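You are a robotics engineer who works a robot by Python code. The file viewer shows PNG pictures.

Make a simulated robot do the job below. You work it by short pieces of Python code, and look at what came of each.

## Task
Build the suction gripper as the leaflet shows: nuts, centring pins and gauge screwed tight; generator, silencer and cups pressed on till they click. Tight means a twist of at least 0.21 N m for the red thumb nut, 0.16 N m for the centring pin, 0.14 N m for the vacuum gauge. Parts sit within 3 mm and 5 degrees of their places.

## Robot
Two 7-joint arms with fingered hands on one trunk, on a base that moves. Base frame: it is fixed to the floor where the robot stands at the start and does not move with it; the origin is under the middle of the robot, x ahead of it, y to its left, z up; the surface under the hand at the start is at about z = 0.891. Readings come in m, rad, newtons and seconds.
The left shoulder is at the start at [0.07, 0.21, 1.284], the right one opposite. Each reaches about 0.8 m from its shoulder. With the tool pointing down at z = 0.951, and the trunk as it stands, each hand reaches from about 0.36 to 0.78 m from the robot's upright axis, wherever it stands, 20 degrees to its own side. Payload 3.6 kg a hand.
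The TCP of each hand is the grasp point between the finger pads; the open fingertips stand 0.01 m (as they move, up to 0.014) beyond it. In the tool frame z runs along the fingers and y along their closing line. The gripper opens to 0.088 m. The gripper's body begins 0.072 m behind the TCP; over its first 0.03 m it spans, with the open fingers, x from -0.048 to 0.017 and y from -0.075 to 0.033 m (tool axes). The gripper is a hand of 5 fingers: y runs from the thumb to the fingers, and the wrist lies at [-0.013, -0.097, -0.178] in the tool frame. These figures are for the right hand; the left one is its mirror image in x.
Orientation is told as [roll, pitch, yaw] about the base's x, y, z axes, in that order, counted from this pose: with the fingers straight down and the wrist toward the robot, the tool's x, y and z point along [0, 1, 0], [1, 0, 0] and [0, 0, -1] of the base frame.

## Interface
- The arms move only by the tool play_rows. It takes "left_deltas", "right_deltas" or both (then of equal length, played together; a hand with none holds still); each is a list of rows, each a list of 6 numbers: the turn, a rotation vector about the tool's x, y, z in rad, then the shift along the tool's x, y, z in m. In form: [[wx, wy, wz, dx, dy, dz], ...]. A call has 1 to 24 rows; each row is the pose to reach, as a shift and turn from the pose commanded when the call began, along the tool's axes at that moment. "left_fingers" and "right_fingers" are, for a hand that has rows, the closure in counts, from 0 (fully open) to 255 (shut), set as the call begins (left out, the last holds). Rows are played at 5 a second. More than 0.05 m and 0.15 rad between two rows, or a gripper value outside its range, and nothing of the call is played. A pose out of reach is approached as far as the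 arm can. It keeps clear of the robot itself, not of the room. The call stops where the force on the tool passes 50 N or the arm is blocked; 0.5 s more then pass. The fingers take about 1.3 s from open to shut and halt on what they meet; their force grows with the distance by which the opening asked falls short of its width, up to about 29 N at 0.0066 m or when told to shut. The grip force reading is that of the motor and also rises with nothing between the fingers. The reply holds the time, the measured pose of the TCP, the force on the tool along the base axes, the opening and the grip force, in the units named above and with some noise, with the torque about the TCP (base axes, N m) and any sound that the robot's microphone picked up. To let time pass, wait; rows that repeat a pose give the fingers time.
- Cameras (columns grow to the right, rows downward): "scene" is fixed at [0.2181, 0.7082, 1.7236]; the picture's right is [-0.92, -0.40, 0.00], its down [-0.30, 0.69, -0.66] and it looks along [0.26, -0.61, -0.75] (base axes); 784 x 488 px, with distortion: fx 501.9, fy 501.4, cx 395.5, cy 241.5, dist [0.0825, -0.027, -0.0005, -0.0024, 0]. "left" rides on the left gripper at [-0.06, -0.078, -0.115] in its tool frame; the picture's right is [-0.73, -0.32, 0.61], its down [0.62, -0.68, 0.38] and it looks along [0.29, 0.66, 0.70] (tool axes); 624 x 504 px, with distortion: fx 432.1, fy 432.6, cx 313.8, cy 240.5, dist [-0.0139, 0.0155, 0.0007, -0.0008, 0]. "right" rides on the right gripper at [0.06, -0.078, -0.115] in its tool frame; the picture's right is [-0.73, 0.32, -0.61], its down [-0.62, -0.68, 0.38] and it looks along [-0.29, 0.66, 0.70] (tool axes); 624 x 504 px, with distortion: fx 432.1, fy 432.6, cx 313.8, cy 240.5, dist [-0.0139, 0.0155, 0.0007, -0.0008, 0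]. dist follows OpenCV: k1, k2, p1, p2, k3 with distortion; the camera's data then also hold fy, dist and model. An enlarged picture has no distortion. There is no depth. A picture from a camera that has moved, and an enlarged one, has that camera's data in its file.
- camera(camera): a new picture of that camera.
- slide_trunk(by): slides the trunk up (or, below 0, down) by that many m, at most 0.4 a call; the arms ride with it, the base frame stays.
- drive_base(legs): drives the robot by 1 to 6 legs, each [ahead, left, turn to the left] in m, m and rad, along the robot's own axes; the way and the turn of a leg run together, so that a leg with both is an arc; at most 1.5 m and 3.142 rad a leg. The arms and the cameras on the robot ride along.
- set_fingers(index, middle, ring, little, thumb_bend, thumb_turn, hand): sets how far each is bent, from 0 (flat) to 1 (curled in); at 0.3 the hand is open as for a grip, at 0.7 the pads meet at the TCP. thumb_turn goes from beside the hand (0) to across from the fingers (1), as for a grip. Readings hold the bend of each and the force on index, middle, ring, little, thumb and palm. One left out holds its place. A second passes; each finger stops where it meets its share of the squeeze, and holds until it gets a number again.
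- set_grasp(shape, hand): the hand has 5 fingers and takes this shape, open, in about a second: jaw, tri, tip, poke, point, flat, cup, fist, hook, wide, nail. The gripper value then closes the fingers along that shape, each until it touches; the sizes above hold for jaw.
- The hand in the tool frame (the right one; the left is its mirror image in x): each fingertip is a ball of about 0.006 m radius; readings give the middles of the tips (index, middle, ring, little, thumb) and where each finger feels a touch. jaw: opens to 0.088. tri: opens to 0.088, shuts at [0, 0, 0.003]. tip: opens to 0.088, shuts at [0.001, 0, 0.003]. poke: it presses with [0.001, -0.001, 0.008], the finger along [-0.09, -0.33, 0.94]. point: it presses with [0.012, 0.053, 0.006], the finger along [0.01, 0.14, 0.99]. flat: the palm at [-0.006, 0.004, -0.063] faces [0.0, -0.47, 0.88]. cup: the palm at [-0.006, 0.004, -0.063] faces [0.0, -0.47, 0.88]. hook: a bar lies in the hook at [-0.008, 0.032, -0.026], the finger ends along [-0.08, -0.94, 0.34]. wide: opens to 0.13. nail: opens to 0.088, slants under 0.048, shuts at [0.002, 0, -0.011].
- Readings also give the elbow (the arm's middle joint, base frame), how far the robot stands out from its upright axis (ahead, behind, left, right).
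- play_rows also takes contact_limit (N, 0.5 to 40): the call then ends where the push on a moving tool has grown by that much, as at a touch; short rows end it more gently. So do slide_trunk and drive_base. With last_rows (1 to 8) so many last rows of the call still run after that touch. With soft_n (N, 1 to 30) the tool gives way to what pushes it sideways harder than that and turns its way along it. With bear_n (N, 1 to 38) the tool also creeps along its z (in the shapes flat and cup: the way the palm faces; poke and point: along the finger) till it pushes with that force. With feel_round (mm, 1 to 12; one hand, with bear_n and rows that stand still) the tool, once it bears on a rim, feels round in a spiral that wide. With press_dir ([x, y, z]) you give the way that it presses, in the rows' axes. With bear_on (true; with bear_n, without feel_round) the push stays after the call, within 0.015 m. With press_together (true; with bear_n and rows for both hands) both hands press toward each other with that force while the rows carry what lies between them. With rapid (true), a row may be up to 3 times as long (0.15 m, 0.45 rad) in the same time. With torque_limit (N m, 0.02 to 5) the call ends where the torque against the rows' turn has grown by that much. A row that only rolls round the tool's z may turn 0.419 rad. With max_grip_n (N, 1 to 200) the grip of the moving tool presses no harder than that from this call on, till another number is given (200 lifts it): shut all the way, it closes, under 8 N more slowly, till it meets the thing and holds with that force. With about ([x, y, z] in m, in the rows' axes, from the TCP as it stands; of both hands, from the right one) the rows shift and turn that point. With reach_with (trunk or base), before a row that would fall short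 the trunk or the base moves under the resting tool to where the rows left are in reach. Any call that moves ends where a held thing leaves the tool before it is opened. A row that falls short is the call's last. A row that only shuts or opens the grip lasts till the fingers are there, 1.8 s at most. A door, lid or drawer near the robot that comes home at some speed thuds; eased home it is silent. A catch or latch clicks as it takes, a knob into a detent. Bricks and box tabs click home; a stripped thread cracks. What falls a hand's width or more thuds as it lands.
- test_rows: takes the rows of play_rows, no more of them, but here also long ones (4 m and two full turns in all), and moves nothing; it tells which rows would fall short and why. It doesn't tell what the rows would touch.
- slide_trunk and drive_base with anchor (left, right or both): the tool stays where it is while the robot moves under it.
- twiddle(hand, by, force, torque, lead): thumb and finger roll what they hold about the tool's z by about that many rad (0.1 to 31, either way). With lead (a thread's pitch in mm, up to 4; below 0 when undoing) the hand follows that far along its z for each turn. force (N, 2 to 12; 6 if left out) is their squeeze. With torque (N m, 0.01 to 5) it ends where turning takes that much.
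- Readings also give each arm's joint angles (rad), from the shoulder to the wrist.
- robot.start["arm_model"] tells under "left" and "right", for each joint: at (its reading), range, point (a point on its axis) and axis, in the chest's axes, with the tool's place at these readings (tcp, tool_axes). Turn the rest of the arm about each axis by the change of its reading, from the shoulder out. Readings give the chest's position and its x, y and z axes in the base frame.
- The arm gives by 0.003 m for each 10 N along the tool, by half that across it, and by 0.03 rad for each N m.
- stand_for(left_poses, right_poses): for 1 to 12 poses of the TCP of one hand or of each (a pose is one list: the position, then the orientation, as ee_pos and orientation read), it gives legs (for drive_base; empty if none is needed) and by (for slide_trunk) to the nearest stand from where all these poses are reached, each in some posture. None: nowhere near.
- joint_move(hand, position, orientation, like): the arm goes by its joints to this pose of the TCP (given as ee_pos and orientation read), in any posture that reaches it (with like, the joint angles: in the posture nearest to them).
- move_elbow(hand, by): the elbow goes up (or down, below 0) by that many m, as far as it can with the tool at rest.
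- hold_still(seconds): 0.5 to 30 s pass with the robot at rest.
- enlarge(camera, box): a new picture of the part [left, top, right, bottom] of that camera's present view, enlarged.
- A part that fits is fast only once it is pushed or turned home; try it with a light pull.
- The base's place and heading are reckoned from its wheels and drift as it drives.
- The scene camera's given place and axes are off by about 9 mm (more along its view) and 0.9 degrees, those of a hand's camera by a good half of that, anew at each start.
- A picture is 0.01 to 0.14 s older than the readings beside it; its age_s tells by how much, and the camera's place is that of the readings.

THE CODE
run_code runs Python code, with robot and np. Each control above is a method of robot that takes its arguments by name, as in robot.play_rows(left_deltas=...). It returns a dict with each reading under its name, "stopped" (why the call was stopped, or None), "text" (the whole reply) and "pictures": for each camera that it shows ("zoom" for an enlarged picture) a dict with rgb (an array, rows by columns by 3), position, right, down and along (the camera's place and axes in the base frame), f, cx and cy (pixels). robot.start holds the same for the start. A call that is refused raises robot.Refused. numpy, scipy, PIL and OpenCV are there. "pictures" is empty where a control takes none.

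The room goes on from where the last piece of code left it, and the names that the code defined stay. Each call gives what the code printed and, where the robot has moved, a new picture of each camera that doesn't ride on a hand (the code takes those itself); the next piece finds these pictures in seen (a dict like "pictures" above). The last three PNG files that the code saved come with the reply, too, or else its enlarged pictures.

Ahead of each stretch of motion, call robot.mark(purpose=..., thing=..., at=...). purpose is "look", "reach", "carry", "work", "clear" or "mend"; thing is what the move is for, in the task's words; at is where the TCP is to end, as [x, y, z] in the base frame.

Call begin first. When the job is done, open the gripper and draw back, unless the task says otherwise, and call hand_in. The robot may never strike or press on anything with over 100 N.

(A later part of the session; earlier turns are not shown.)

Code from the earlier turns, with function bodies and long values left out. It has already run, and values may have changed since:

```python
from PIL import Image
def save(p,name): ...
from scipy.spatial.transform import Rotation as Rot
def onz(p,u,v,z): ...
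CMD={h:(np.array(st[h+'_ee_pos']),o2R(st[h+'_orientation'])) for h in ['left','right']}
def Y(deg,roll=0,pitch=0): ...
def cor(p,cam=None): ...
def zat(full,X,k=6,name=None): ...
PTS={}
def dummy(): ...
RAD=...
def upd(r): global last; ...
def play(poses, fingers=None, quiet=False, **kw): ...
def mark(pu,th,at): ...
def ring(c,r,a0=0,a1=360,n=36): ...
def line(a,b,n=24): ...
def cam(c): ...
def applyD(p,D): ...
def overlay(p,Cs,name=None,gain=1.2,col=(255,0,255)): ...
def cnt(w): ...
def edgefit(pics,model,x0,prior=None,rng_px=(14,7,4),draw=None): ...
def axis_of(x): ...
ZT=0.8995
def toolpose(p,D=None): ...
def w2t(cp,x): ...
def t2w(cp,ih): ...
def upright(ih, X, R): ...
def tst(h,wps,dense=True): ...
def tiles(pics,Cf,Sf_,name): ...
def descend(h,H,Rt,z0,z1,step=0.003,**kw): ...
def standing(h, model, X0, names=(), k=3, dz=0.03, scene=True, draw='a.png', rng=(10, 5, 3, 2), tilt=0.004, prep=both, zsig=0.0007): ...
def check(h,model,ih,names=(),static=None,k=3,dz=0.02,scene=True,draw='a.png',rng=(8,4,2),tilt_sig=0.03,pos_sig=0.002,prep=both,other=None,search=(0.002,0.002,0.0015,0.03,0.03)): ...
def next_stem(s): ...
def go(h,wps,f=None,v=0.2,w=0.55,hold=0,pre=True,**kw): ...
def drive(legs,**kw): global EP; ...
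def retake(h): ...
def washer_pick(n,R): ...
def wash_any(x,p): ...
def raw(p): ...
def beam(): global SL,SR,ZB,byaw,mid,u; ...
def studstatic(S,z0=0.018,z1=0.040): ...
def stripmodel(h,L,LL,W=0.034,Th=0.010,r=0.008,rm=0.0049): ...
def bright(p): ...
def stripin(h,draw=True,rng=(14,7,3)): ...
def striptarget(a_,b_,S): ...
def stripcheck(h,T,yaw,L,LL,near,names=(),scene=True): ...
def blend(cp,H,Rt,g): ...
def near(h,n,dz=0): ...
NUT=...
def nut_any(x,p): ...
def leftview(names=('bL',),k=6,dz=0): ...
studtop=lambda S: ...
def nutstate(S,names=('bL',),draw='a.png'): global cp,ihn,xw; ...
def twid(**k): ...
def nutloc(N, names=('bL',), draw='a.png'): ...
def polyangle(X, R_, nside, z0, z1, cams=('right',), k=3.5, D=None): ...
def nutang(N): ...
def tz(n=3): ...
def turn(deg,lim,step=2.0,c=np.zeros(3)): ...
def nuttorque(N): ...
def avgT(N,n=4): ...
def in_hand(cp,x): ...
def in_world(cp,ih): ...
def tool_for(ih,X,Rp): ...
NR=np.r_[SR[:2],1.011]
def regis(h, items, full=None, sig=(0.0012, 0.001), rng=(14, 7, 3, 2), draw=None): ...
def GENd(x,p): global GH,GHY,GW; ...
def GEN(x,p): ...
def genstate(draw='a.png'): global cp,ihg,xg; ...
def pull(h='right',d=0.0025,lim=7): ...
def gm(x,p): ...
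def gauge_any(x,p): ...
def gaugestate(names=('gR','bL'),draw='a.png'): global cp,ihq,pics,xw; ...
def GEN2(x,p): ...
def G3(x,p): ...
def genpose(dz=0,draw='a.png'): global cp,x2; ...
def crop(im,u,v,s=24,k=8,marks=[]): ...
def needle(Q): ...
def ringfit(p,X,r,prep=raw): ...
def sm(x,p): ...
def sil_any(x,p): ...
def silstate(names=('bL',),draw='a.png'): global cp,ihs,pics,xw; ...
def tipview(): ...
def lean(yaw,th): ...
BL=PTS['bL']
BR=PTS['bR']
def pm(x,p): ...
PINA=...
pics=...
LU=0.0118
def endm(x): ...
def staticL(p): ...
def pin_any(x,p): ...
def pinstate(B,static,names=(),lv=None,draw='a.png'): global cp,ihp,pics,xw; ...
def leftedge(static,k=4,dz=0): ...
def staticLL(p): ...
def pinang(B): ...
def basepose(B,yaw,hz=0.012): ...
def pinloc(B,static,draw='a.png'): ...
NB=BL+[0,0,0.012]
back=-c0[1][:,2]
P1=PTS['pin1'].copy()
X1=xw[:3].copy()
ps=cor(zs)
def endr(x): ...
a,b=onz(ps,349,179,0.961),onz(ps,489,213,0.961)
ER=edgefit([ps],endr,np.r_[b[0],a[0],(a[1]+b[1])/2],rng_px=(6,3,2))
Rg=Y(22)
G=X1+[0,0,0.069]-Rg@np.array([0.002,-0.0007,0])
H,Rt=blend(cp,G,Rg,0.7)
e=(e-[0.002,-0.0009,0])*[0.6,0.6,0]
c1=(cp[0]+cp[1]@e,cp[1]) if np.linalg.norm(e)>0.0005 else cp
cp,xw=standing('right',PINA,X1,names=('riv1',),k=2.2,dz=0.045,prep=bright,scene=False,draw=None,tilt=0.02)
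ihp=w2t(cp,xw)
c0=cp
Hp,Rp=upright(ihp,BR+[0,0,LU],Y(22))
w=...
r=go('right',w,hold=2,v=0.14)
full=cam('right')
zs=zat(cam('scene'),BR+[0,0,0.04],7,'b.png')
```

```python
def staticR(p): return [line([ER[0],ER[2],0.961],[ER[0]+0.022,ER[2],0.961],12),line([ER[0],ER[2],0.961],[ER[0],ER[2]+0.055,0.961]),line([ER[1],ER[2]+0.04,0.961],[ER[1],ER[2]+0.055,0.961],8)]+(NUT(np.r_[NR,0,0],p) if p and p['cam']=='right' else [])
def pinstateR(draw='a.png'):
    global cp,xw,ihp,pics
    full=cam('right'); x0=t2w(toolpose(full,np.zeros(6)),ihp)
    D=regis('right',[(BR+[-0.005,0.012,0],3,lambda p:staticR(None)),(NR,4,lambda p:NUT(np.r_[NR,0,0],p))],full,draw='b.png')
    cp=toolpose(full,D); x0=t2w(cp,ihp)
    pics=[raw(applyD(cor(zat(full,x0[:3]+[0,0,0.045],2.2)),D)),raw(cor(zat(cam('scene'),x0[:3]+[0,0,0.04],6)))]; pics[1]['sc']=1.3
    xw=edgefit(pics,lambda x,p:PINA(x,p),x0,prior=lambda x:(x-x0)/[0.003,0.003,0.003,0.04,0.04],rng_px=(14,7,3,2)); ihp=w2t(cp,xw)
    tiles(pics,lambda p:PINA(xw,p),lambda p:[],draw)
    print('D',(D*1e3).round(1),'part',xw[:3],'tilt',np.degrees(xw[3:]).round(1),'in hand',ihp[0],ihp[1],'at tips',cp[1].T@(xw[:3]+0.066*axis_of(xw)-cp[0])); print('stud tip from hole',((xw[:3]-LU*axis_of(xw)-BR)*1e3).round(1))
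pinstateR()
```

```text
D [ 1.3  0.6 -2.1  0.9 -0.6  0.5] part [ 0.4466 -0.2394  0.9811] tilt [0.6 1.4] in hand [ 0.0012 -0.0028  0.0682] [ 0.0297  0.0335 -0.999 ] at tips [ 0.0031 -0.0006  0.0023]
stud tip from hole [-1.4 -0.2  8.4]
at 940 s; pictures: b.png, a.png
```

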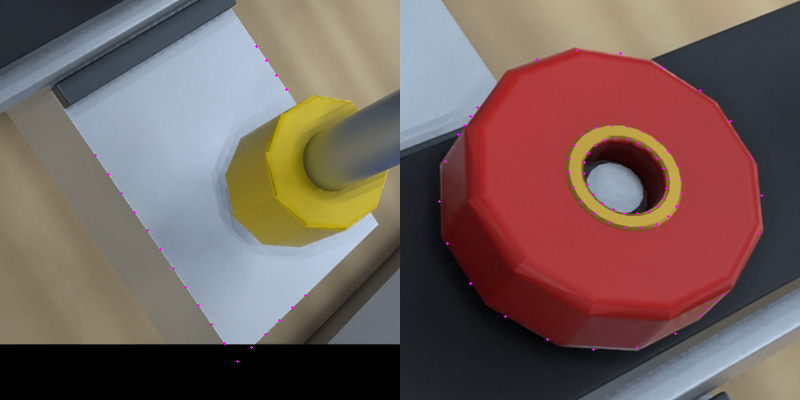

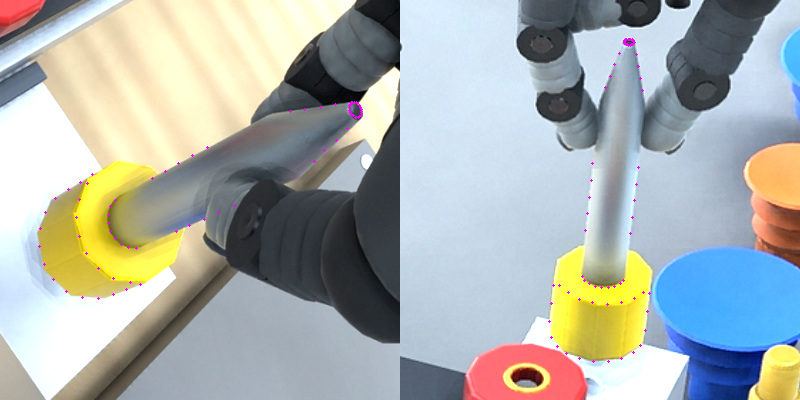

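```python
def staticR(p): return [line([ER[0],ER[2],0.961],[ER[0]+0.03,ER[2],0.961],16),line([ER[0],ER[2],0.961],[ER[0],ER[2]+0.055,0.961]),line([ER[1],ER[2]+0.034,0.961],[ER[1],ER[2]+0.055,0.961],12)]
def pinstateR(draw='a.png'):
    global cp,xw,ihp,pics
    cp,xw,ihp,pics=check('right',lambda x,p:PINA(x,p),ihp,names=[],static=staticR,k=1.9,dz=0.025,search=None,tilt_sig=0.04,pos_sig=0.003,rng=(14,7,3,2),draw=draw,prep=lambda p:dict(p)); print('stud tip from hole',((xw[:3]-LU*axis_of(xw)-BR)*1e3).round(1),'at tips',cp[1].T@(xw[:3]+0.066*axis_of(xw)-cp[0]))
pinstateR()
ps=cor(zat(cam('scene'),BR+[0,0,0.0],20)); q=dict(ps); Image.fromarray(overlay(q,[ring(BR,0.0044,n=16)]+staticR(None))).save('b.png')
```

```text
D [-0.   0.2 -0.6  0.9 -0.5  1.3] part [ 0.4468 -0.2396  0.9809] tilt [0.5 1.3] in hand [ 0.0013 -0.003   0.0679] [ 0.0302  0.0311 -0.9991]
stud tip from hole [-1.3 -0.4  8.1] at tips [ 0.0033 -0.0009  0.0019]
at 940 s; pictures: a.png, b.png
```

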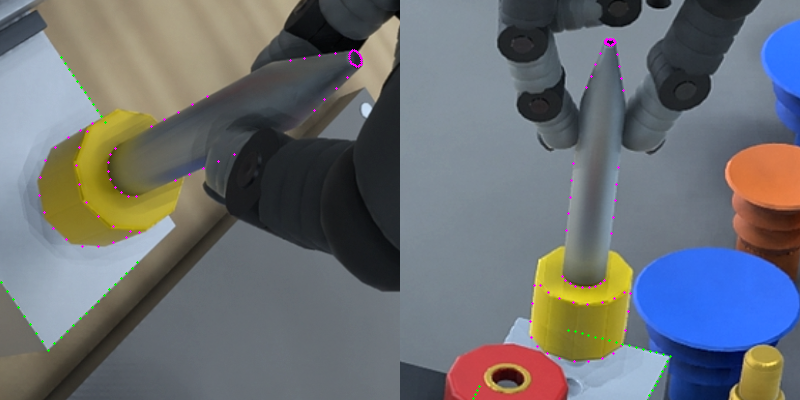

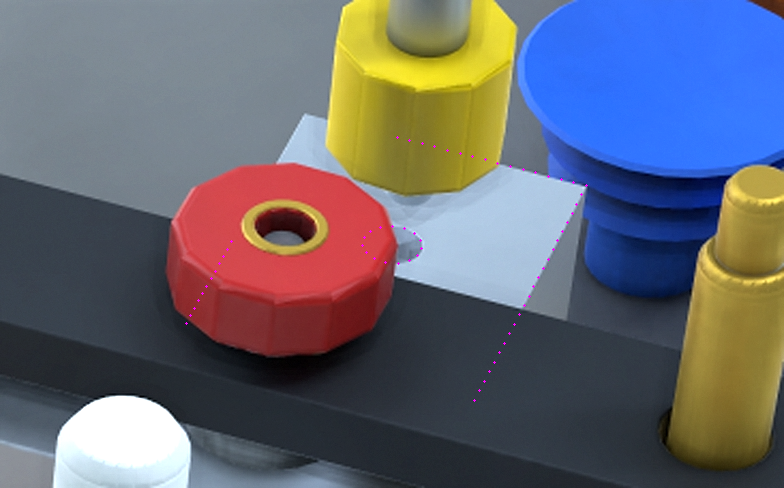

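```python
CMD['right']=cp; H,Rt=blend(cp,*upright(ihp,BR+[0.0002,0,LU],cp[1]),0.68)
r=play({'right':[(H+[0,0,z_],Rt) for z_ in (0.007,0.005,0.003,0.003,0.003)]})
pinstateR()
```

```text
t 941.0 stopped: None
 right pos [ 0.4491 -0.2448  1.044 ] ori [ 1.3 -1.4 21.8] F [-0.2, 0.4, -1.8] T [-0.01, -0.02, 0.0] open 0.0088 grip 3.0 ff [2.4, 0.0, 0.1, 0.0, 2.3, 0.1]
  > right joints allow a turn about the tool's z of: [2.269, -2.443]
  > stops so far: 1
  > right_mean force: [0.33, -0.12, -0.33]
  > right_touch: [[0.0023, 0.0049, 0.0027], -, -, -, [0.0023, -0.0057, 0.0027]]
D [ 0.  -0.5 -0.5  0.5 -1.   0.9] part [ 0.4482 -0.2391  0.9752] tilt [0.3 0.1] in hand [ 0.0018 -0.0028  0.068 ] [ 0.0227  0.0292 -0.9993]
stud tip from hole [0.2 0.4 2.4] at tips [ 0.0033 -0.0009  0.002 ]
at 941 s; pictures: scene, a.png
```

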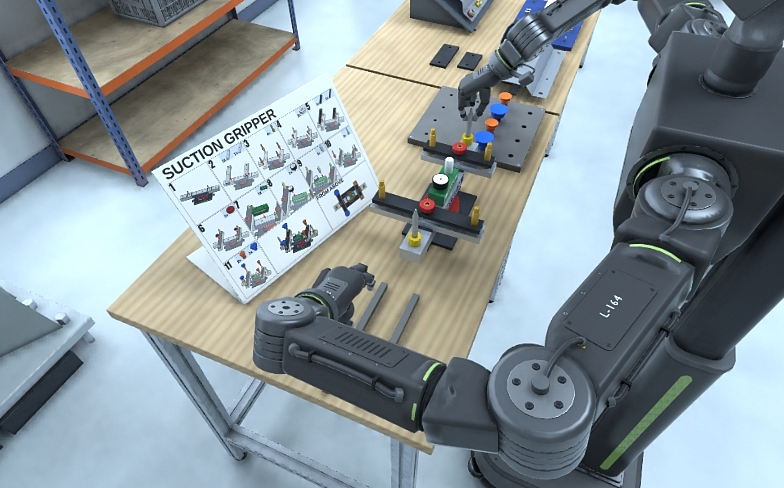

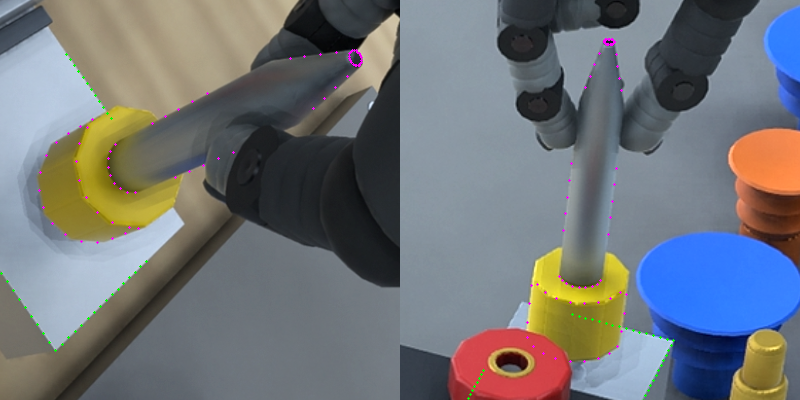

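```python
CMD['right']=cp
r=descend('right',cp[0]-[0,0,0.0024],cp[1],0.0024,-0.0095,step=0.0015,contact_limit=1.8)
pinstateR()
```

```text
t 943.5 stopped: stopped in row 9 (right hand): the force on the tool changed by as much as was asked; the commanded pose now lies on the row's line, as far along as the tool got
 right pos [ 0.4474 -0.2458  1.032 ] ori [ 1.3 -1.4 21.8] F [0.0, 0.9, -0.3] T [0.01, 0.01, 0.02] open 0.0082 grip 3.2 ff [2.3, 0.0, 0.1, 0.1, 2.4, 0.0]
  > right joints allow a turn about the tool's z of: [2.269, -2.443]
  > stops so far: 1
  > stopped in row 9 (right hand): the force on the tool changed by as much as was asked; the commanded pose now lies on the row's line, as far along as the tool got
  > right_touch: [[0.0018, 0.0058, 0.0033], -, -, -, [0.0011, -0.0053, 0.0017]]
D [-0.2  0.2 -0.5  0.8  1.   1.1] part [ 0.448  -0.2399  0.9651] tilt [-0.2  0.3] in hand [ 0.0014 -0.0029  0.0676] [ 0.028   0.0209 -0.9994]
stud tip from hole [ 0.1 -0.4 -7.6] at tips [ 0.0032 -0.0015  0.0016]
at 944 s; pictures: scene, a.png
```

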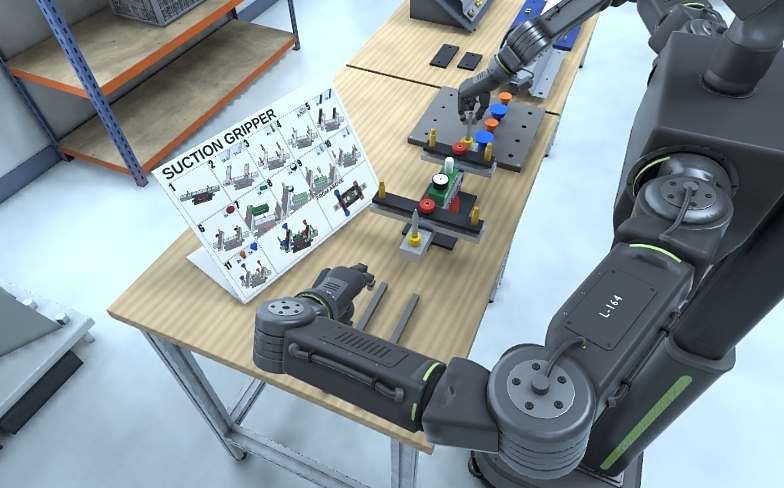

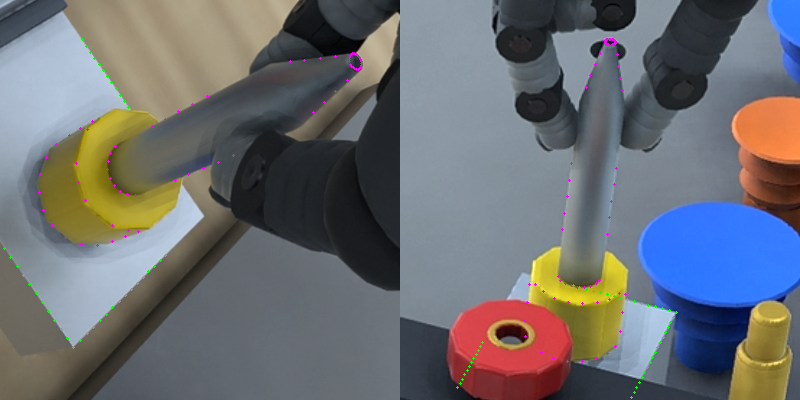

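```python
mark('work','centring pin',BR+[0,0,0.069])
r=twid(by=11.0,force=6,lead=1.0)
pinstateR()
```

```text
t 981.5 stopped: None
 right pos [ 0.4476 -0.2465  1.0305] ori [ 1.3 -1.4 21.8] F [0.7, -0.6, 0.2] T [0.0, -0.01, -0.02] open 0.0176 grip 0.0 ff [0.0, 0.1, 0.0, 0.0, 0.0, 0.0]
  > stops so far: 1
  > fingers rolled: 11.03
  > strokes: 19
D [-0.1 -0.1 -0.7  1.1 -0.   1.3] part [ 0.448  -0.2397  0.9646] tilt [-0.2  0.1] in hand [ 0.002  -0.0024  0.0666] [ 0.0255  0.0197 -0.9995]
stud tip from hole [ 0.1 -0.2 -8.2] at tips [ 0.0037 -0.0011  0.0007]
at 981 s; pictures: scene, a.png
```

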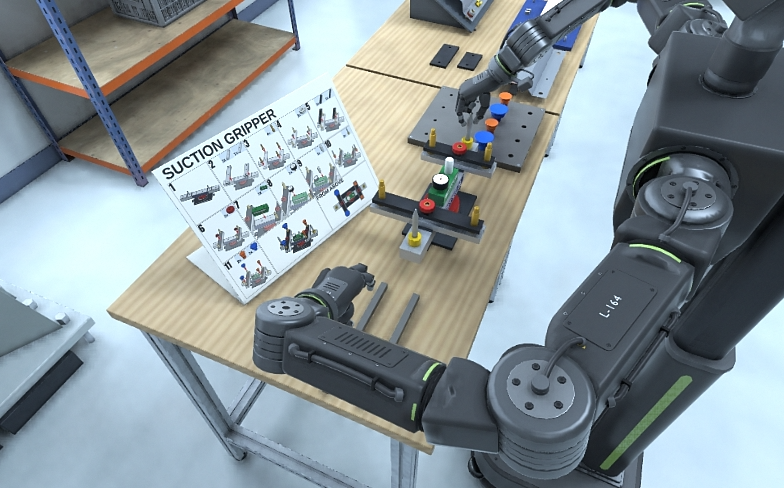

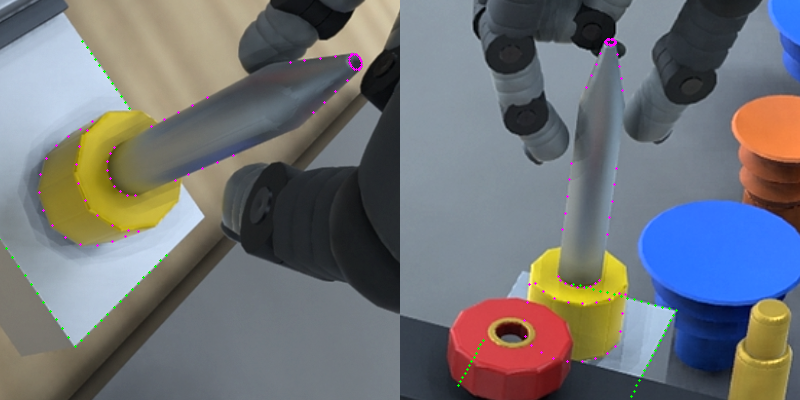

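```python
CMD['right']=cp; Rg=Y(22); G=np.r_[BR[:2],xw[2]+0.068]-Rg@np.array([0.0018,-0.0009,0]); H,Rt=blend(cp,G,Rg,0.7)
r=play({'right':[(H,Rt)]*2},quiet=True)
pinstateR(draw=None); a0=pinang(BR+[0,0,0.003])
r=twid(by=9.0,force=6,lead=1.0)
pinstateR(); print(a0,pinang(BR+[0,0,0.002]))
```

```text
D [-0.1 -0.1 -0.7  1.4  0.1  1.4] part [ 0.4481 -0.2398  0.9645] tilt [-0.2  0.2] in hand [ 0.0009 -0.0015  0.0675] [ 0.0157  0.007  -0.9999]
stud tip from hole [ 0.2 -0.4 -8.2] at tips [ 0.002  -0.001   0.0015]
t 1016.6 stopped: None
 right pos [ 0.4478 -0.2452  1.0312] ori [ 0.9 -0.7 21.7] F [0.7, 0.0, -1.4] T [-0.01, 0.01, 0.0] open 0.0163 grip 0.1 ff [0.1, 0.0, 0.1, 0.0, 0.0, 0.1]
  > stops so far: 1
  > fingers rolled: 9.093
  > strokes: 16
  > right_mean force: [-0.37, -0.31, 0.16]
D [-0.3 -0.2 -0.8  0.5  0.1  1.5] part [ 0.4482 -0.2398  0.9629] tilt [-0.4  0.1] in hand [ 0.0009 -0.002   0.0678] [ 0.0158  0.0064 -0.9999]
stud tip from hole [ 0.4 -0.4 -9.9] at tips [ 0.0019 -0.0015  0.0018]
3.7 17.0
at 1017 s; pictures: scene, a.png
```

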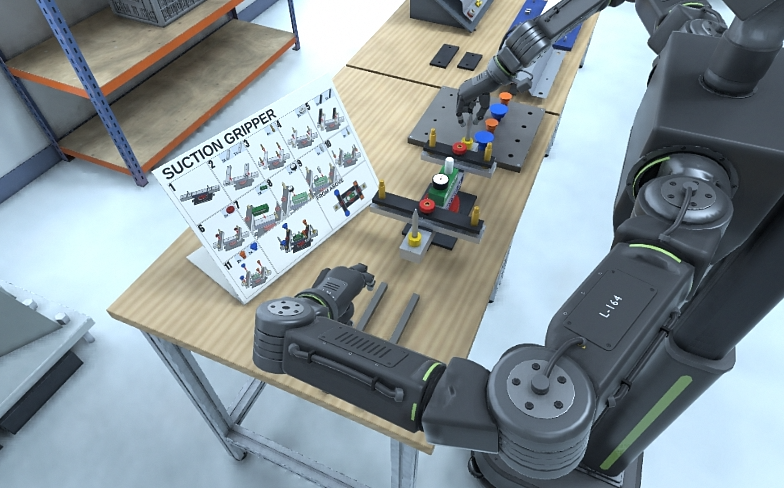

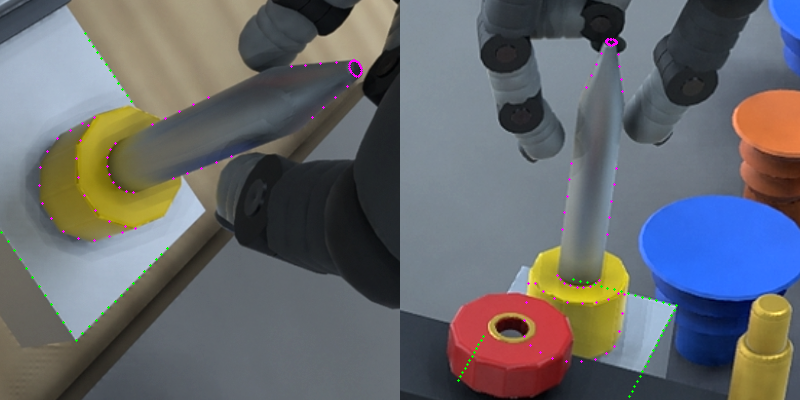

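```python
r=twid(by=7.0,force=6,lead=1.0)
pinstateR(); print(pinang(BR+[0,0,0.001]))
z=zat(cam('right'),BR+[0,0,0.008],7,'b.png')
```

```text
t 1045.2 stopped: None
 right pos [ 0.4484 -0.2457  1.0311] ori [ 0.9 -0.7 21.7] F [0.9, -0.6, -0.6] T [-0.02, -0.01, -0.03] open 0.0077 grip 0.0 ff [0.0, 0.1, 0.0, 0.0, 0.0, 0.1]
  > stops so far: 1
  > fingers rolled: 7.103
  > strokes: 13
  > right_mean force: [-0.17, -0.38, -0.06]
D [ 0.  -0.1 -0.7  1.1 -0.6  0.9] part [ 0.4481 -0.2398  0.962 ] tilt [-0.2  0.2] in hand [ 0.0009 -0.002   0.0678] [ 0.0165  0.0077 -0.9998]
stud tip from hole [  0.2  -0.4 -10.8] at tips [ 0.002  -0.0015  0.0019]
22.9
at 1045 s; pictures: scene, a.png, b.png
```

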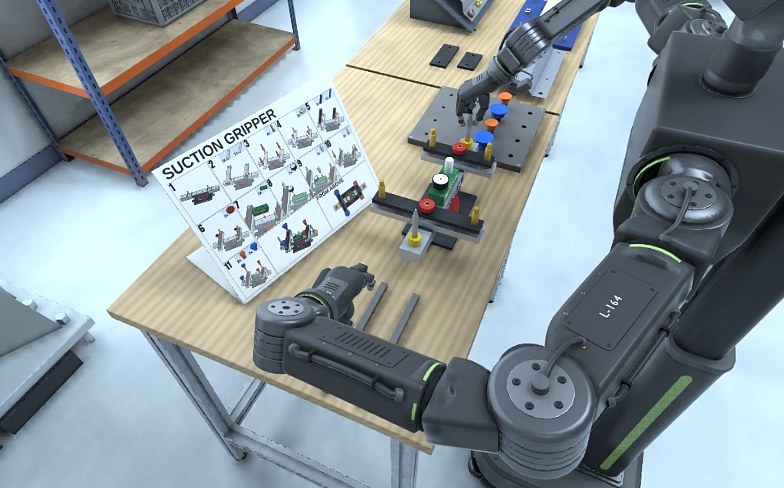

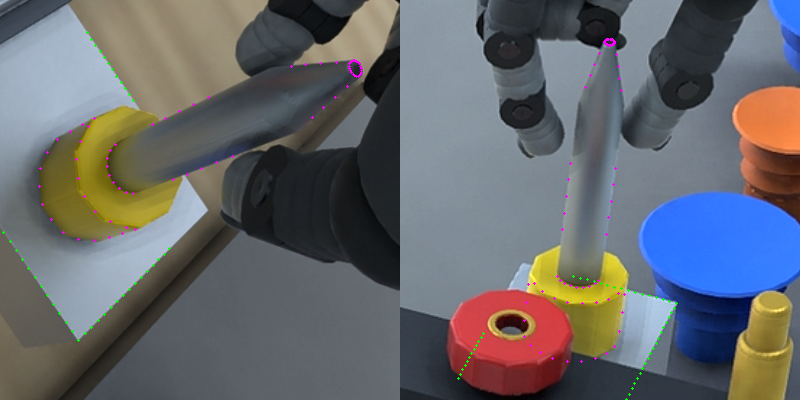

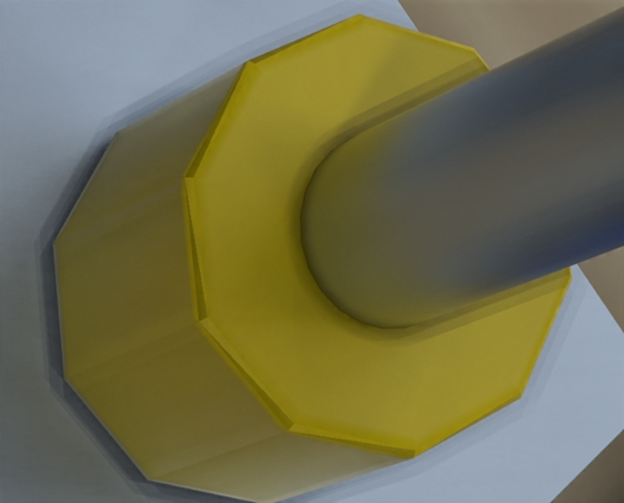

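```python
a0=pinang(BR+[0,0,0.001])
r=twid(by=1.7,force=6,lead=1.0)
pinstateR(); print(a0,pinang(BR+[0,0,0.001]))
z=zat(cam('right'),BR+[0,0,0.008],7,'b.png')
```

```text
t 1052.3 stopped: it turns too hard, or the strokes slip, at about 0.04 N m
 right pos [ 0.4485 -0.2456  1.031 ] ori [ 0.9 -0.7 21.7] F [0.2, 0.5, 1.0] T [-0.01, -0.01, -0.01] open 0.0093 grip 0.1 ff [0.1, 0.1, 0.1, 0.0, 0.0, 0.0]
  > stops so far: 1
  > fingers rolled: 1.222
  > strokes: 2
  > stopped: it turns too hard, or the strokes slip, at about 0.04 N m
  > right_mean force: [0.36, -0.58, 0.15]
D [-0.1  0.  -0.7  1.1 -0.5  1.1] part [ 0.4481 -0.2399  0.9616] tilt [-0.2  0.2] in hand [ 0.001  -0.0021  0.0679] [ 0.0166  0.008  -0.9998]
stud tip from hole [  0.2  -0.5 -11.1] at tips [ 0.0021 -0.0016  0.0019]
22.9 32.7
at 1052 s; pictures: scene, a.png, b.png
```

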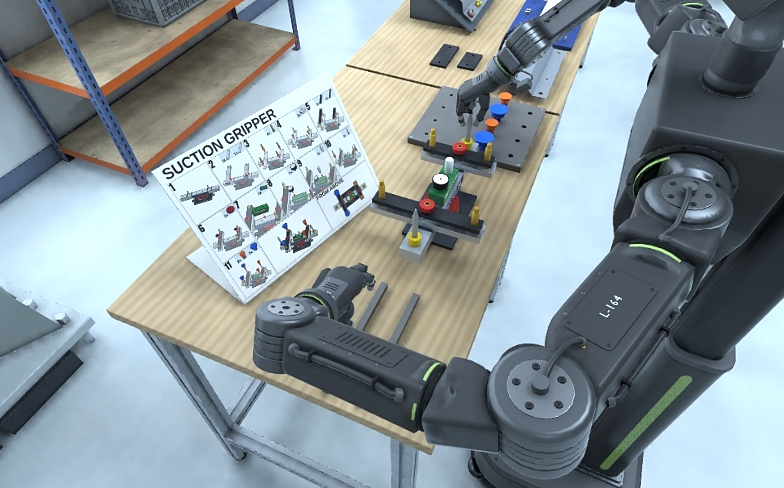

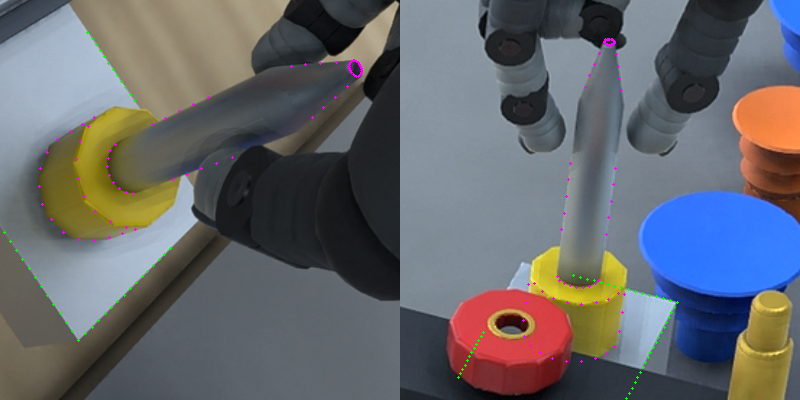

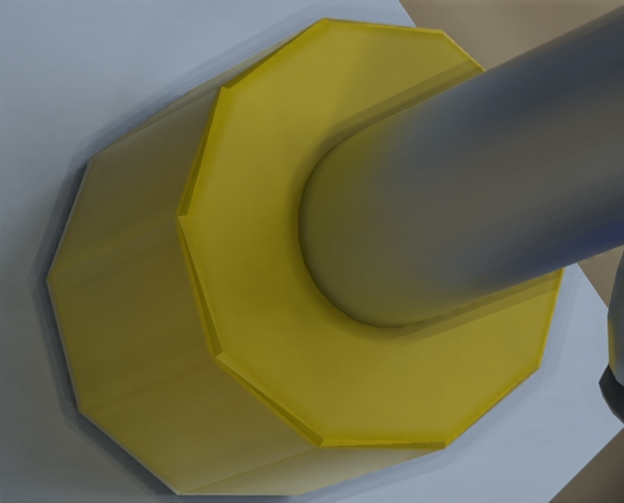

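```python
CMD['right']=cp; c0=cp
Gb,Rb_=basepose(BR,24); back=-Rb_[:,2]
mark('reach','centring pin',Gb)
play({'right':[c0]},fingers={'right':cnt(0.04)},quiet=True)
Hv=Gb+back*0.068
w=[(c0[0]+(Hv-c0[0])*0.6,lean(23,10)),(Hv,Rb_)]
print(Hv, tst('right',w+[(Gb,Rb_),basepose(BR,-10)]))
r=go('right',w,hold=1)
r=upd(robot.set_grasp(shape='tri',hand='right'))
cp=pinloc(BR,staticR); save(cam('right'),'b.png')
```

```text
[ 0.4597 -0.2659  1.0378] every row is in reach
t 1054.9 stopped: None
 right pos [ 0.4586 -0.2691  1.0377] ori [23.9 -0.1 23.7] F [0.1, 0.0, 0.9] T [-0.03, -0.02, 0.04] open 0.0371 grip 0.0 ff [0.0, 0.0, 0.1, 0.1, 0.0, 0.1]
  > right joints allow a turn about the tool's z of: [2.269, -1.396]
  > stops so far: 1
D [ 0.4  0.7 -1.1  1.1 -0.1  0.9] base middle in tool [-0.0007 -0.0002  0.0716]
at 1056 s; pictures: scene, a.png, b.png
```

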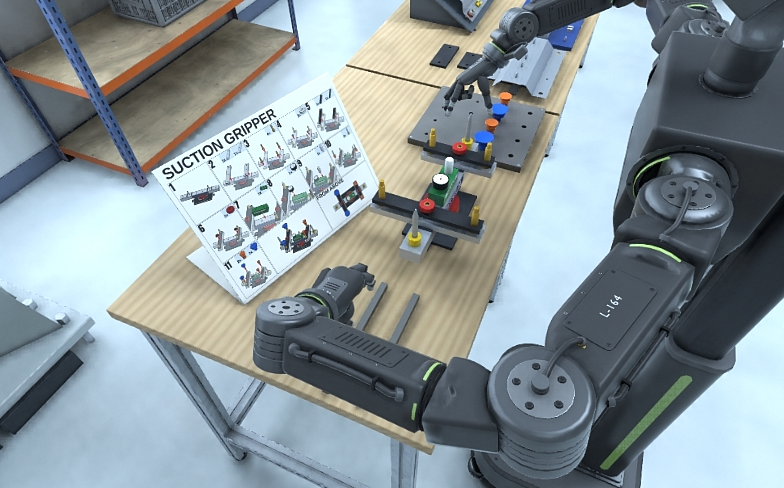

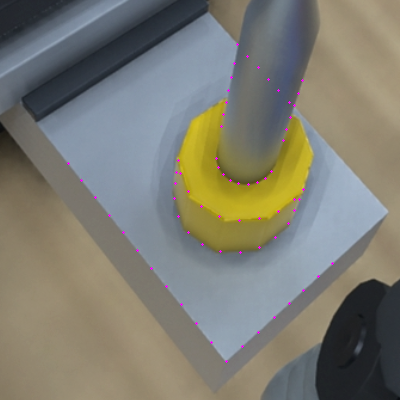

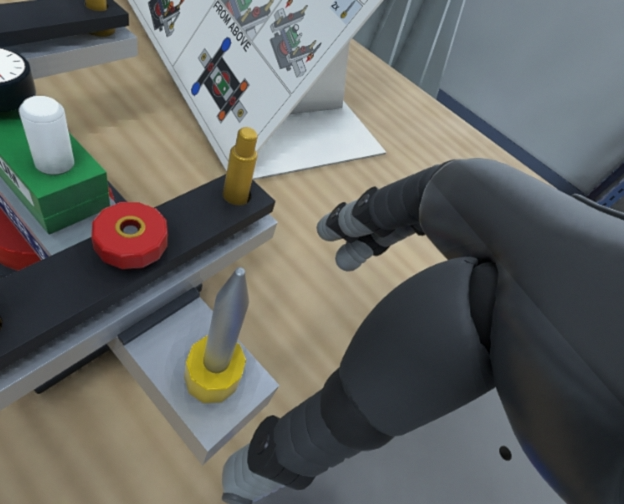

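```python
CMD['right']=cp; Gb,Rb_=basepose(BR,24); d=Gb-cp[0]; dl=cp[1].T@d; dl[:2]*=0.7; T_=cp[0]+cp[1]@dl
r=play({'right':[(cp[0]+(T_-cp[0])*u,cp[1]) for u in (0.02,0.08,0.18,0.32,0.48,0.64,0.78,0.9,0.97,1,1)]},fingers={'right':cnt(0.04)},contact_limit=4)
cp=pinloc(BR,staticR); NB=BR+[0,0,0.012]; e=cp[1].T@(NB-cp[0])-[0,0,0.003]
assert not r['stopped'] and np.abs(e).max()<0.0025, e
CMD['right']=cp
r=play({'right':[cp]*4},fingers={'right':255},max_grip_n=20)
mark('work','centring pin',cp[0])
r=turn(16,0.26,c=np.array([0,-0.003,0.003])); print('T',nuttorque(NB),'ang',pinang(BR))
for i in range(4):
    r=turn(4,0.2,step=1.4,c=np.array([0,-0.005,0.003])); T=avgT(NB,2); print('ang',pinang(BR))
    if T>0.21 or r['stopped'] or 'heard' in r['text']: break
cp=pinloc(BR,staticR)
```

```text
t 1059.3 stopped: None
 right pos [ 0.4451 -0.2454  0.9737] ori [23.9  0.  24.1] F [-0.2, -1.2, -0.6] T [-0.04, 0.01, -0.03] open 0.0390 grip 0.0 ff [0.0, 0.0, 0.1, 0.1, 0.0, 0.1]
  > right joints allow a turn about the tool's z of: [0.0, 0.0]
  > stops so far: 1
D [-0.  -0.1 -0.2  0.8 -0.6  1.2] base middle in tool [-0.0011  0.001   0.0016]
t 1061.2 stopped: None
 right pos [ 0.4456 -0.2454  0.9736] ori [23.9 -0.1 24.1] F [1.1, -0.7, 0.2] T [0.01, -0.02, -0.01] open 0.0182 grip 19.7 ff [8.9, 10.5, 0.0, 0.0, 17.9, 0.1]
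  > right joints allow a turn about the tool's z of: [0.0, 0.0]
  > stops so far: 1
  > right_mean force: [0.71, 0.27, -0.01]
  > right_touch: [[0.0076, 0.0122, 0.0018], [-0.0062, 0.013, 0.0043], -, -, [0.0013, -0.0123, 0.0025]]
t 1063.3 stopped: None
 right pos [ 0.4466 -0.2447  0.9751] ori [23.9  0.1  7.8] F [-1.0, 4.1, 0.5] T [-0.01, -0.03, 0.02] open 0.0175 grip 20.1 ff [9.4, 9.5, 0.0, 0.0, 18.1, 0.0]
  > right joints allow a turn about the tool's z of: [2.793, -0.175]
  > stops so far: 1
  > right_touch: [[0.0073, 0.012, 0.0034], [-0.0058, 0.0126, 0.0034], -, -, [0.001, -0.0124, 0.0017]]
T 0.012123478225233696 ang 17.3
t 1064.2 stopped: None
 right pos [ 0.4466 -0.2448  0.9752] ori [23.8  0.1  4.1] F [0.9, 3.7, -0.5] T [0.01, -0.04, 0.03] open 0.0174 grip 20.1 ff [9.5, 9.3, 0.1, 0.0, 17.9, 0.0]
  > right joints allow a turn about the tool's z of: [2.793, -0.175]
  > stops so far: 1
  > right_touch: [[0.0071, 0.0119, 0.0029], [-0.006, 0.0128, 0.0033], -, -, [0.0011, -0.0124, 0.0011]]
torque [0.015, 0.024] mean 0.019 F [-0.15, 2.91, 0.4]
ang 13.3
t 1066.5 stopped: None
 right pos [ 0.4463 -0.245   0.9752] ori [23.9 -0.1 -0.2] F [0.6, 5.5, -0.5] T [-0.06, -0.06, 0.01] open 0.0175 grip 20.1 ff [10.3, 9.5, 0.0, 0.0, 18.6, 0.0]
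  > right joints allow a turn about the tool's z of: [2.618, -0.349]
  > stops so far: 1
  > right_touch: [[0.0058, 0.0128, 0.0031], [-0.0063, 0.0123, 0.0042], -, -, [0.0011, -0.0131, 0.003]]
torque [0.016, -0.003] mean 0.007 F [-0.02, 4.82, 0.16]
ang 7.8
t 1068.7 stopped: None
 right pos [ 0.4462 -0.2449  0.9751] ori [24.2 -0.1 -4. ] F [-0.2, 5.4, 0.2] T [-0.05, -0.02, 0.04] open 0.0170 grip 20.4 ff [10.1, 9.0, 0.0, 0.0, 19.2, 0.0]
  > right joints allow a turn about the tool's z of: [2.443, -0.349]
  > stops so far: 1
  > right_touch: [[0.0064, 0.0119, 0.003], [-0.0056, 0.0126, 0.0037], -, -, [0.0007, -0.0123, 0.0022]]
torque [0.033, 0.023] mean 0.028 F [-0.12, 4.66, 0.07]
ang 5.8
t 1070.6 stopped: None
 right pos [ 0.4463 -0.2445  0.9754] ori [24.2 -0.1 -8. ] F [-0.2, 2.8, 0.0] T [-0.02, -0.02, 0.01] open 0.0168 grip 20.0 ff [9.3, 9.4, 0.0, 0.0, 19.4, 0.1]
  > right joints allow a turn about the tool's z of: [2.443, -0.524]
  > stops so far: 1
  > right_touch: [[0.0067, 0.0119, 0.0035], [-0.0053, 0.0127, 0.0046], -, -, [-0.0004, -0.0126, 0.0023]]
torque [0.035, 0.046] mean 0.041 F [-0.79, 2.72, 0.09]
ang 2.8
D [-0.5  0.3 -0.8  0.  -1.5  0.8] base middle in tool [ 0.    -0.     0.002]
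at 1072 s; pictures: scene, a.png
```

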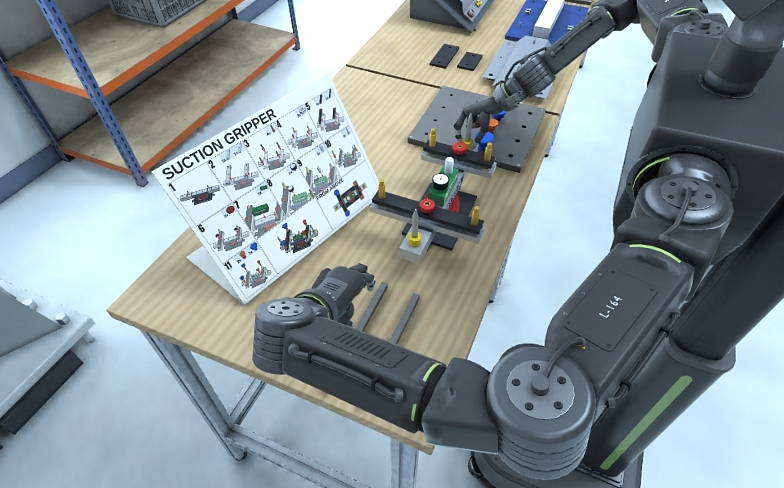

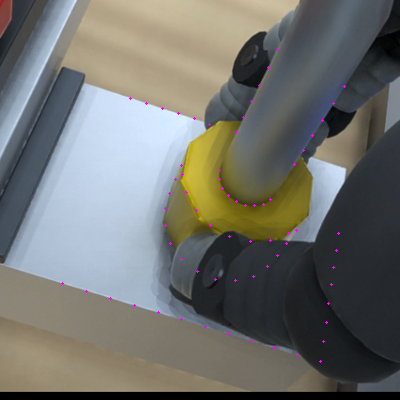

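```python
for y in (-25,-35,-45,-55): print(y,tst('right',[basepose(BR,a) for a in np.linspace(-10,y,4)]))
r=turn(14,0.2,step=2,c=np.array([0,0.0,0.003])); print('T',nuttorque(NB),'ang',pinang(BR)); dummy()
```

```text
-25 every row is in reach
-35 every row is in reach
-45 every row is in reach
-55 every row is in reach
t 1073.6 stopped: None
 right pos [ 0.4449 -0.2455  0.9748] ori [ 23.8  -0.1 -22.2] F [-0.9, 5.1, 0.9] T [-0.04, 0.02, 0.03] open 0.0167 grip 19.8 ff [9.8, 9.3, 0.1, 0.1, 19.8, 0.0]
  > right joints allow a turn about the tool's z of: [1.396, -6.283]
  > stops so far: 1
  > right_touch: [[0.0065, 0.0124, 0.0023], [-0.0051, 0.0133, 0.0042], -, -, [0.0015, -0.0127, 0.0019]]
T 0.02114675306365649 ang 24.2
at 1074 s; pictures: scene, d.png
```

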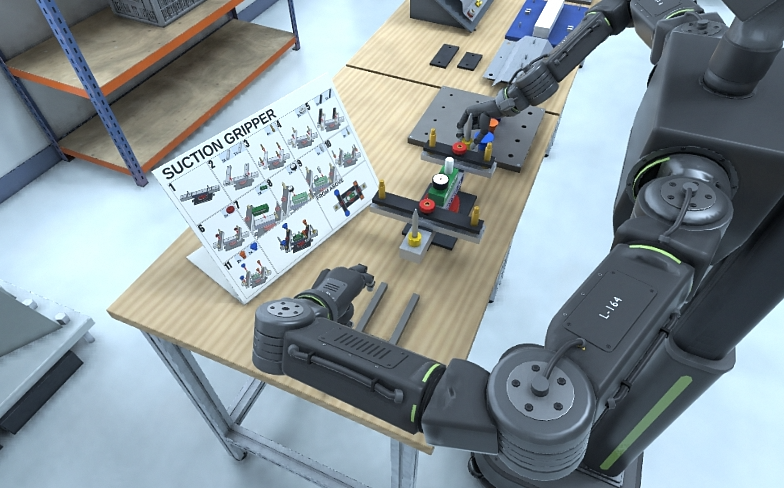

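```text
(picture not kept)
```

```python
c0=CMD['right']; CMD['right']=(c0[0]-[0,0.001,0],c0[1])
r=play({'right':[(NB+Rot.from_euler('z',-a,degrees=True).as_matrix()@(c0[0]-NB),Rot.from_euler('z',-a,degrees=True).as_matrix()@c0[1]) for a in np.arange(2.5,23,2.5)]},torque_limit=0.2)
print('T',nuttorque(NB),'ang',pinang(BR)); save(cam('right'),'a.png'); z=zat(cam('scene'),BR+[-0.02,0,0.05],4,'b.png')
```

```text
t 1075.9 stopped: None
 right pos [ 0.4458 -0.2447  0.9741] ori [ 24.    0.1 -44.5] F [2.5, 1.7, 1.0] T [-0.05, -0.01, 0.03] open 0.0174 grip 20.6 ff [11.5, 11.9, 0.0, 0.1, 19.2, 0.1]
  > right joints allow a turn about the tool's z of: [0.0, -6.283]
  > stops so far: 1
  > right_touch: [[0.0055, 0.0123, 0.0031], [-0.005, 0.0134, 0.0038], -, -, [0.0002, -0.0136, 0.0021]]
T 0.029008137826490955 ang 0.2
at 1076 s; pictures: scene, a.png, b.png
```

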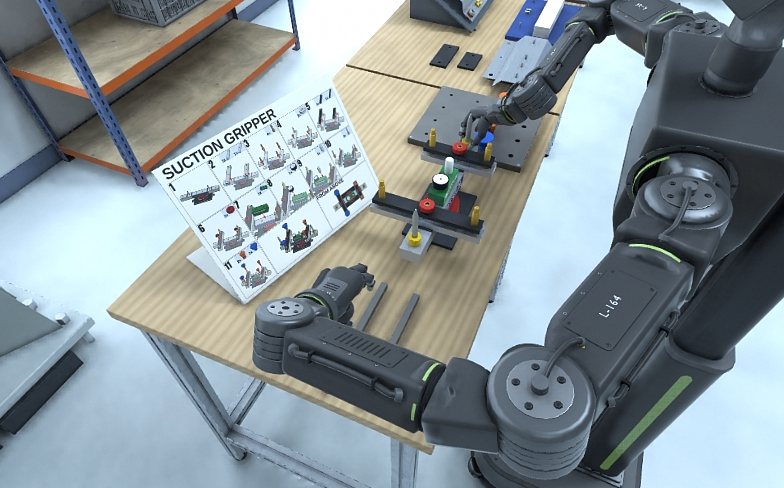

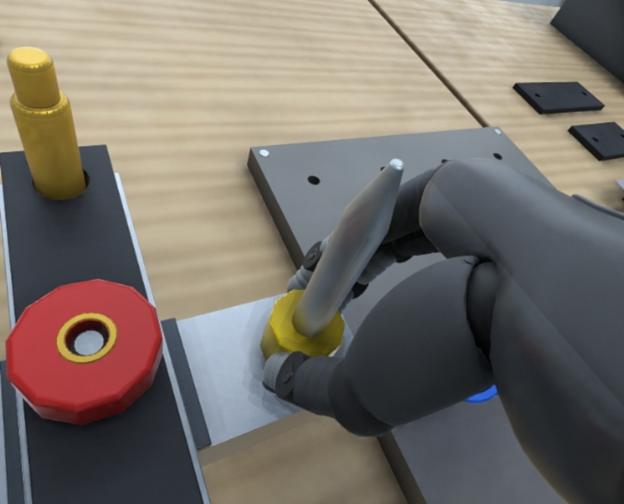

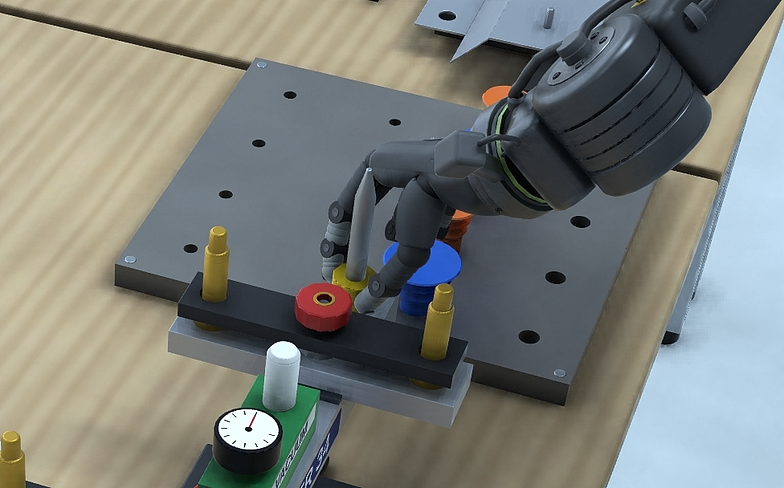

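```python
cp=pinloc(BR,staticR,draw=None); CMD['right']=cp
play({'right':[cp]},fingers={'right':cnt(0.04)},quiet=True)
w=[basepose(BR,a,0.0135) for a in (-25,0,25)]+[basepose(BR,45)]
r=go('right',w,hold=1,w=0.6)
cp=pinloc(BR,staticR); e=cp[1].T@(NB-cp[0])-[0,0,0.003]; print(e)
assert np.abs(e).max()<0.003
CMD['right']=cp; c1=(cp[0]+cp[1]@(0.6*e),cp[1])
r=play({'right':[c1]*4},fingers={'right':255},max_grip_n=20)
r=turn(75,0.15,step=3.2,c=np.array([0,0.0,0.003])); print('T',nuttorque(NB),'ang',pinang(BR))
```

```text
D [-0.4  0.4 -2.  -0.2 -1.5 -0.1] base middle in tool [-0.0002 -0.0002  0.002 ]
t 1081.7 stopped: None
 right pos [ 0.4459 -0.2454  0.9753] ori [24.4 -0.2 44.5] F [0.2, -0.5, -0.6] T [0.0, 0.0, 0.0] open 0.0388 grip 0.0 ff [0.0, 0.1, 0.0, 0.0, 0.1, 0.0]
  > right joints allow a turn about the tool's z of: [2.618, -1.047]
  > stops so far: 1
D [-0.7  0.1 -0.9  1.6  0.1  0.2] base middle in tool [0.0002 0.0019 0.0024]
[ 0.0002  0.0019 -0.0006]
t 1083.0 stopped: None
 right pos [ 0.4481 -0.2461  0.9753] ori [24.4 -0.2 44.5] F [1.1, 2.0, -0.3] T [0.03, 0.0, -0.01] open 0.0197 grip 19.9 ff [8.1, 7.7, 0.0, 0.0, 14.1, 0.0]
  > right joints allow a turn about the tool's z of: [2.793, -1.047]
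  > stops so far: 1
  > right_mean force: [1.3, 0.9, 0.09]
  > right_touch: [[0.0068, 0.013, 0.0034], [-0.0057, 0.0134, 0.0044], -, -, [0.0008, -0.013, 0.0018]]
t 1086.6 stopped: stopped in row 12 (right hand): the torque grew by the amount asked; the commanded pose is now the measured one
 right pos [ 0.4466 -0.2446  0.9756] ori [23.8  0.  10.7] F [1.9, -1.3, 0.0] T [0.0, -0.05, 0.19] open 0.0165 grip 19.9 ff [14.1, 10.0, 0.0, 0.1, 19.9, 0.0]
  > right joints allow a turn about the tool's z of: [2.967, 0.0]
  > stops so far: 1
  > stopped in row 12 (right hand): the torque grew by the amount asked; the commanded pose is now the measured one
  > right_touch: [[0.0074, 0.013, 0.0026], [-0.0072, 0.0131, 0.005], -, -, [-0.001, -0.0125, 0.0023]]
T 0.19285672176178317 ang 13.3
at 1087 s; pictures: scene, a.png
```

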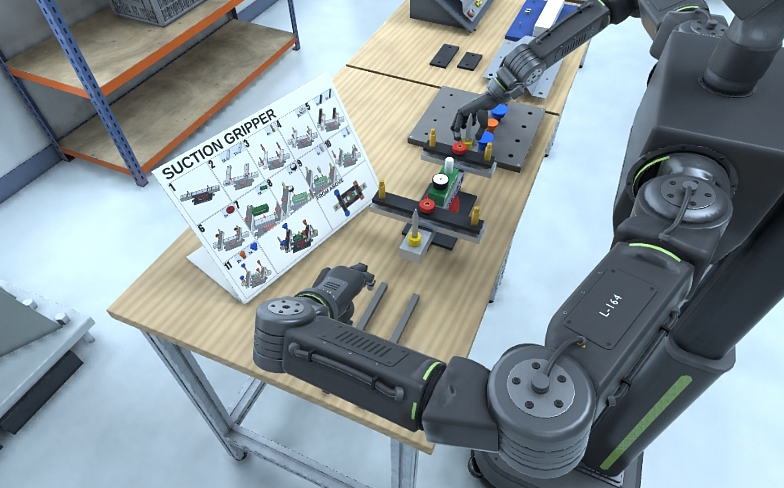

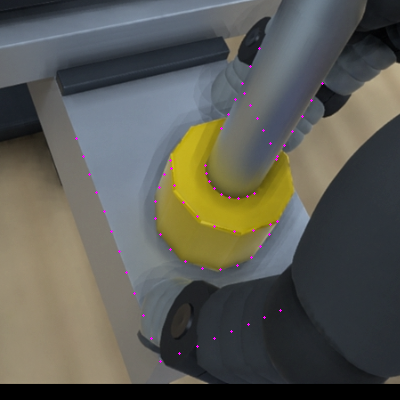

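```python
for i in range(2):
    r=turn(4,0.2,step=1.4,c=np.array([0,-0.005,0.003])); T=avgT(NB,3); print('ang',pinang(BR))
    if T>0.205 or r['stopped'] or 'heard' in r['text']: break
z=zat(cam('scene'),PTS['blue1']+[0,-0.06,-0.015],7,'a.png'); print([(n,PTS[n],RAD[n]) for n in ('blue1','or1','blue2','or2')])
```

```text
t 1087.6 stopped: None
 right pos [ 0.4464 -0.2445  0.9756] ori [23.8 -0.2  6.8] F [4.1, -1.5, -0.1] T [-0.05, -0.08, 0.22] open 0.0169 grip 20.1 ff [16.4, 10.8, 0.0, 0.1, 20.2, 0.0]
  > right joints allow a turn about the tool's z of: [2.793, -0.175]
  > stops so far: 1
  > right_touch: [[0.0063, 0.0124, 0.0029], [-0.0072, 0.0129, 0.0049], -, -, [-0.0011, -0.0133, 0.0017]]
torque [0.276, 0.257, 0.245] mean 0.259 F [3.63, -1.12, -0.16]
ang 7.6
[('blue1', array([ 0.4277, -0.3295,  0.9352]), 0.0245), ('or1', array([ 0.4276, -0.3954,  0.9351]), 0.0166), ('blue2', array([ 0.4274, -0.4613,  0.9351]), 0.0245), ('or2', array([ 0.4273, -0.5272,  0.9351]), 0.0166)]
at 1089 s; pictures: scene, a.png
```

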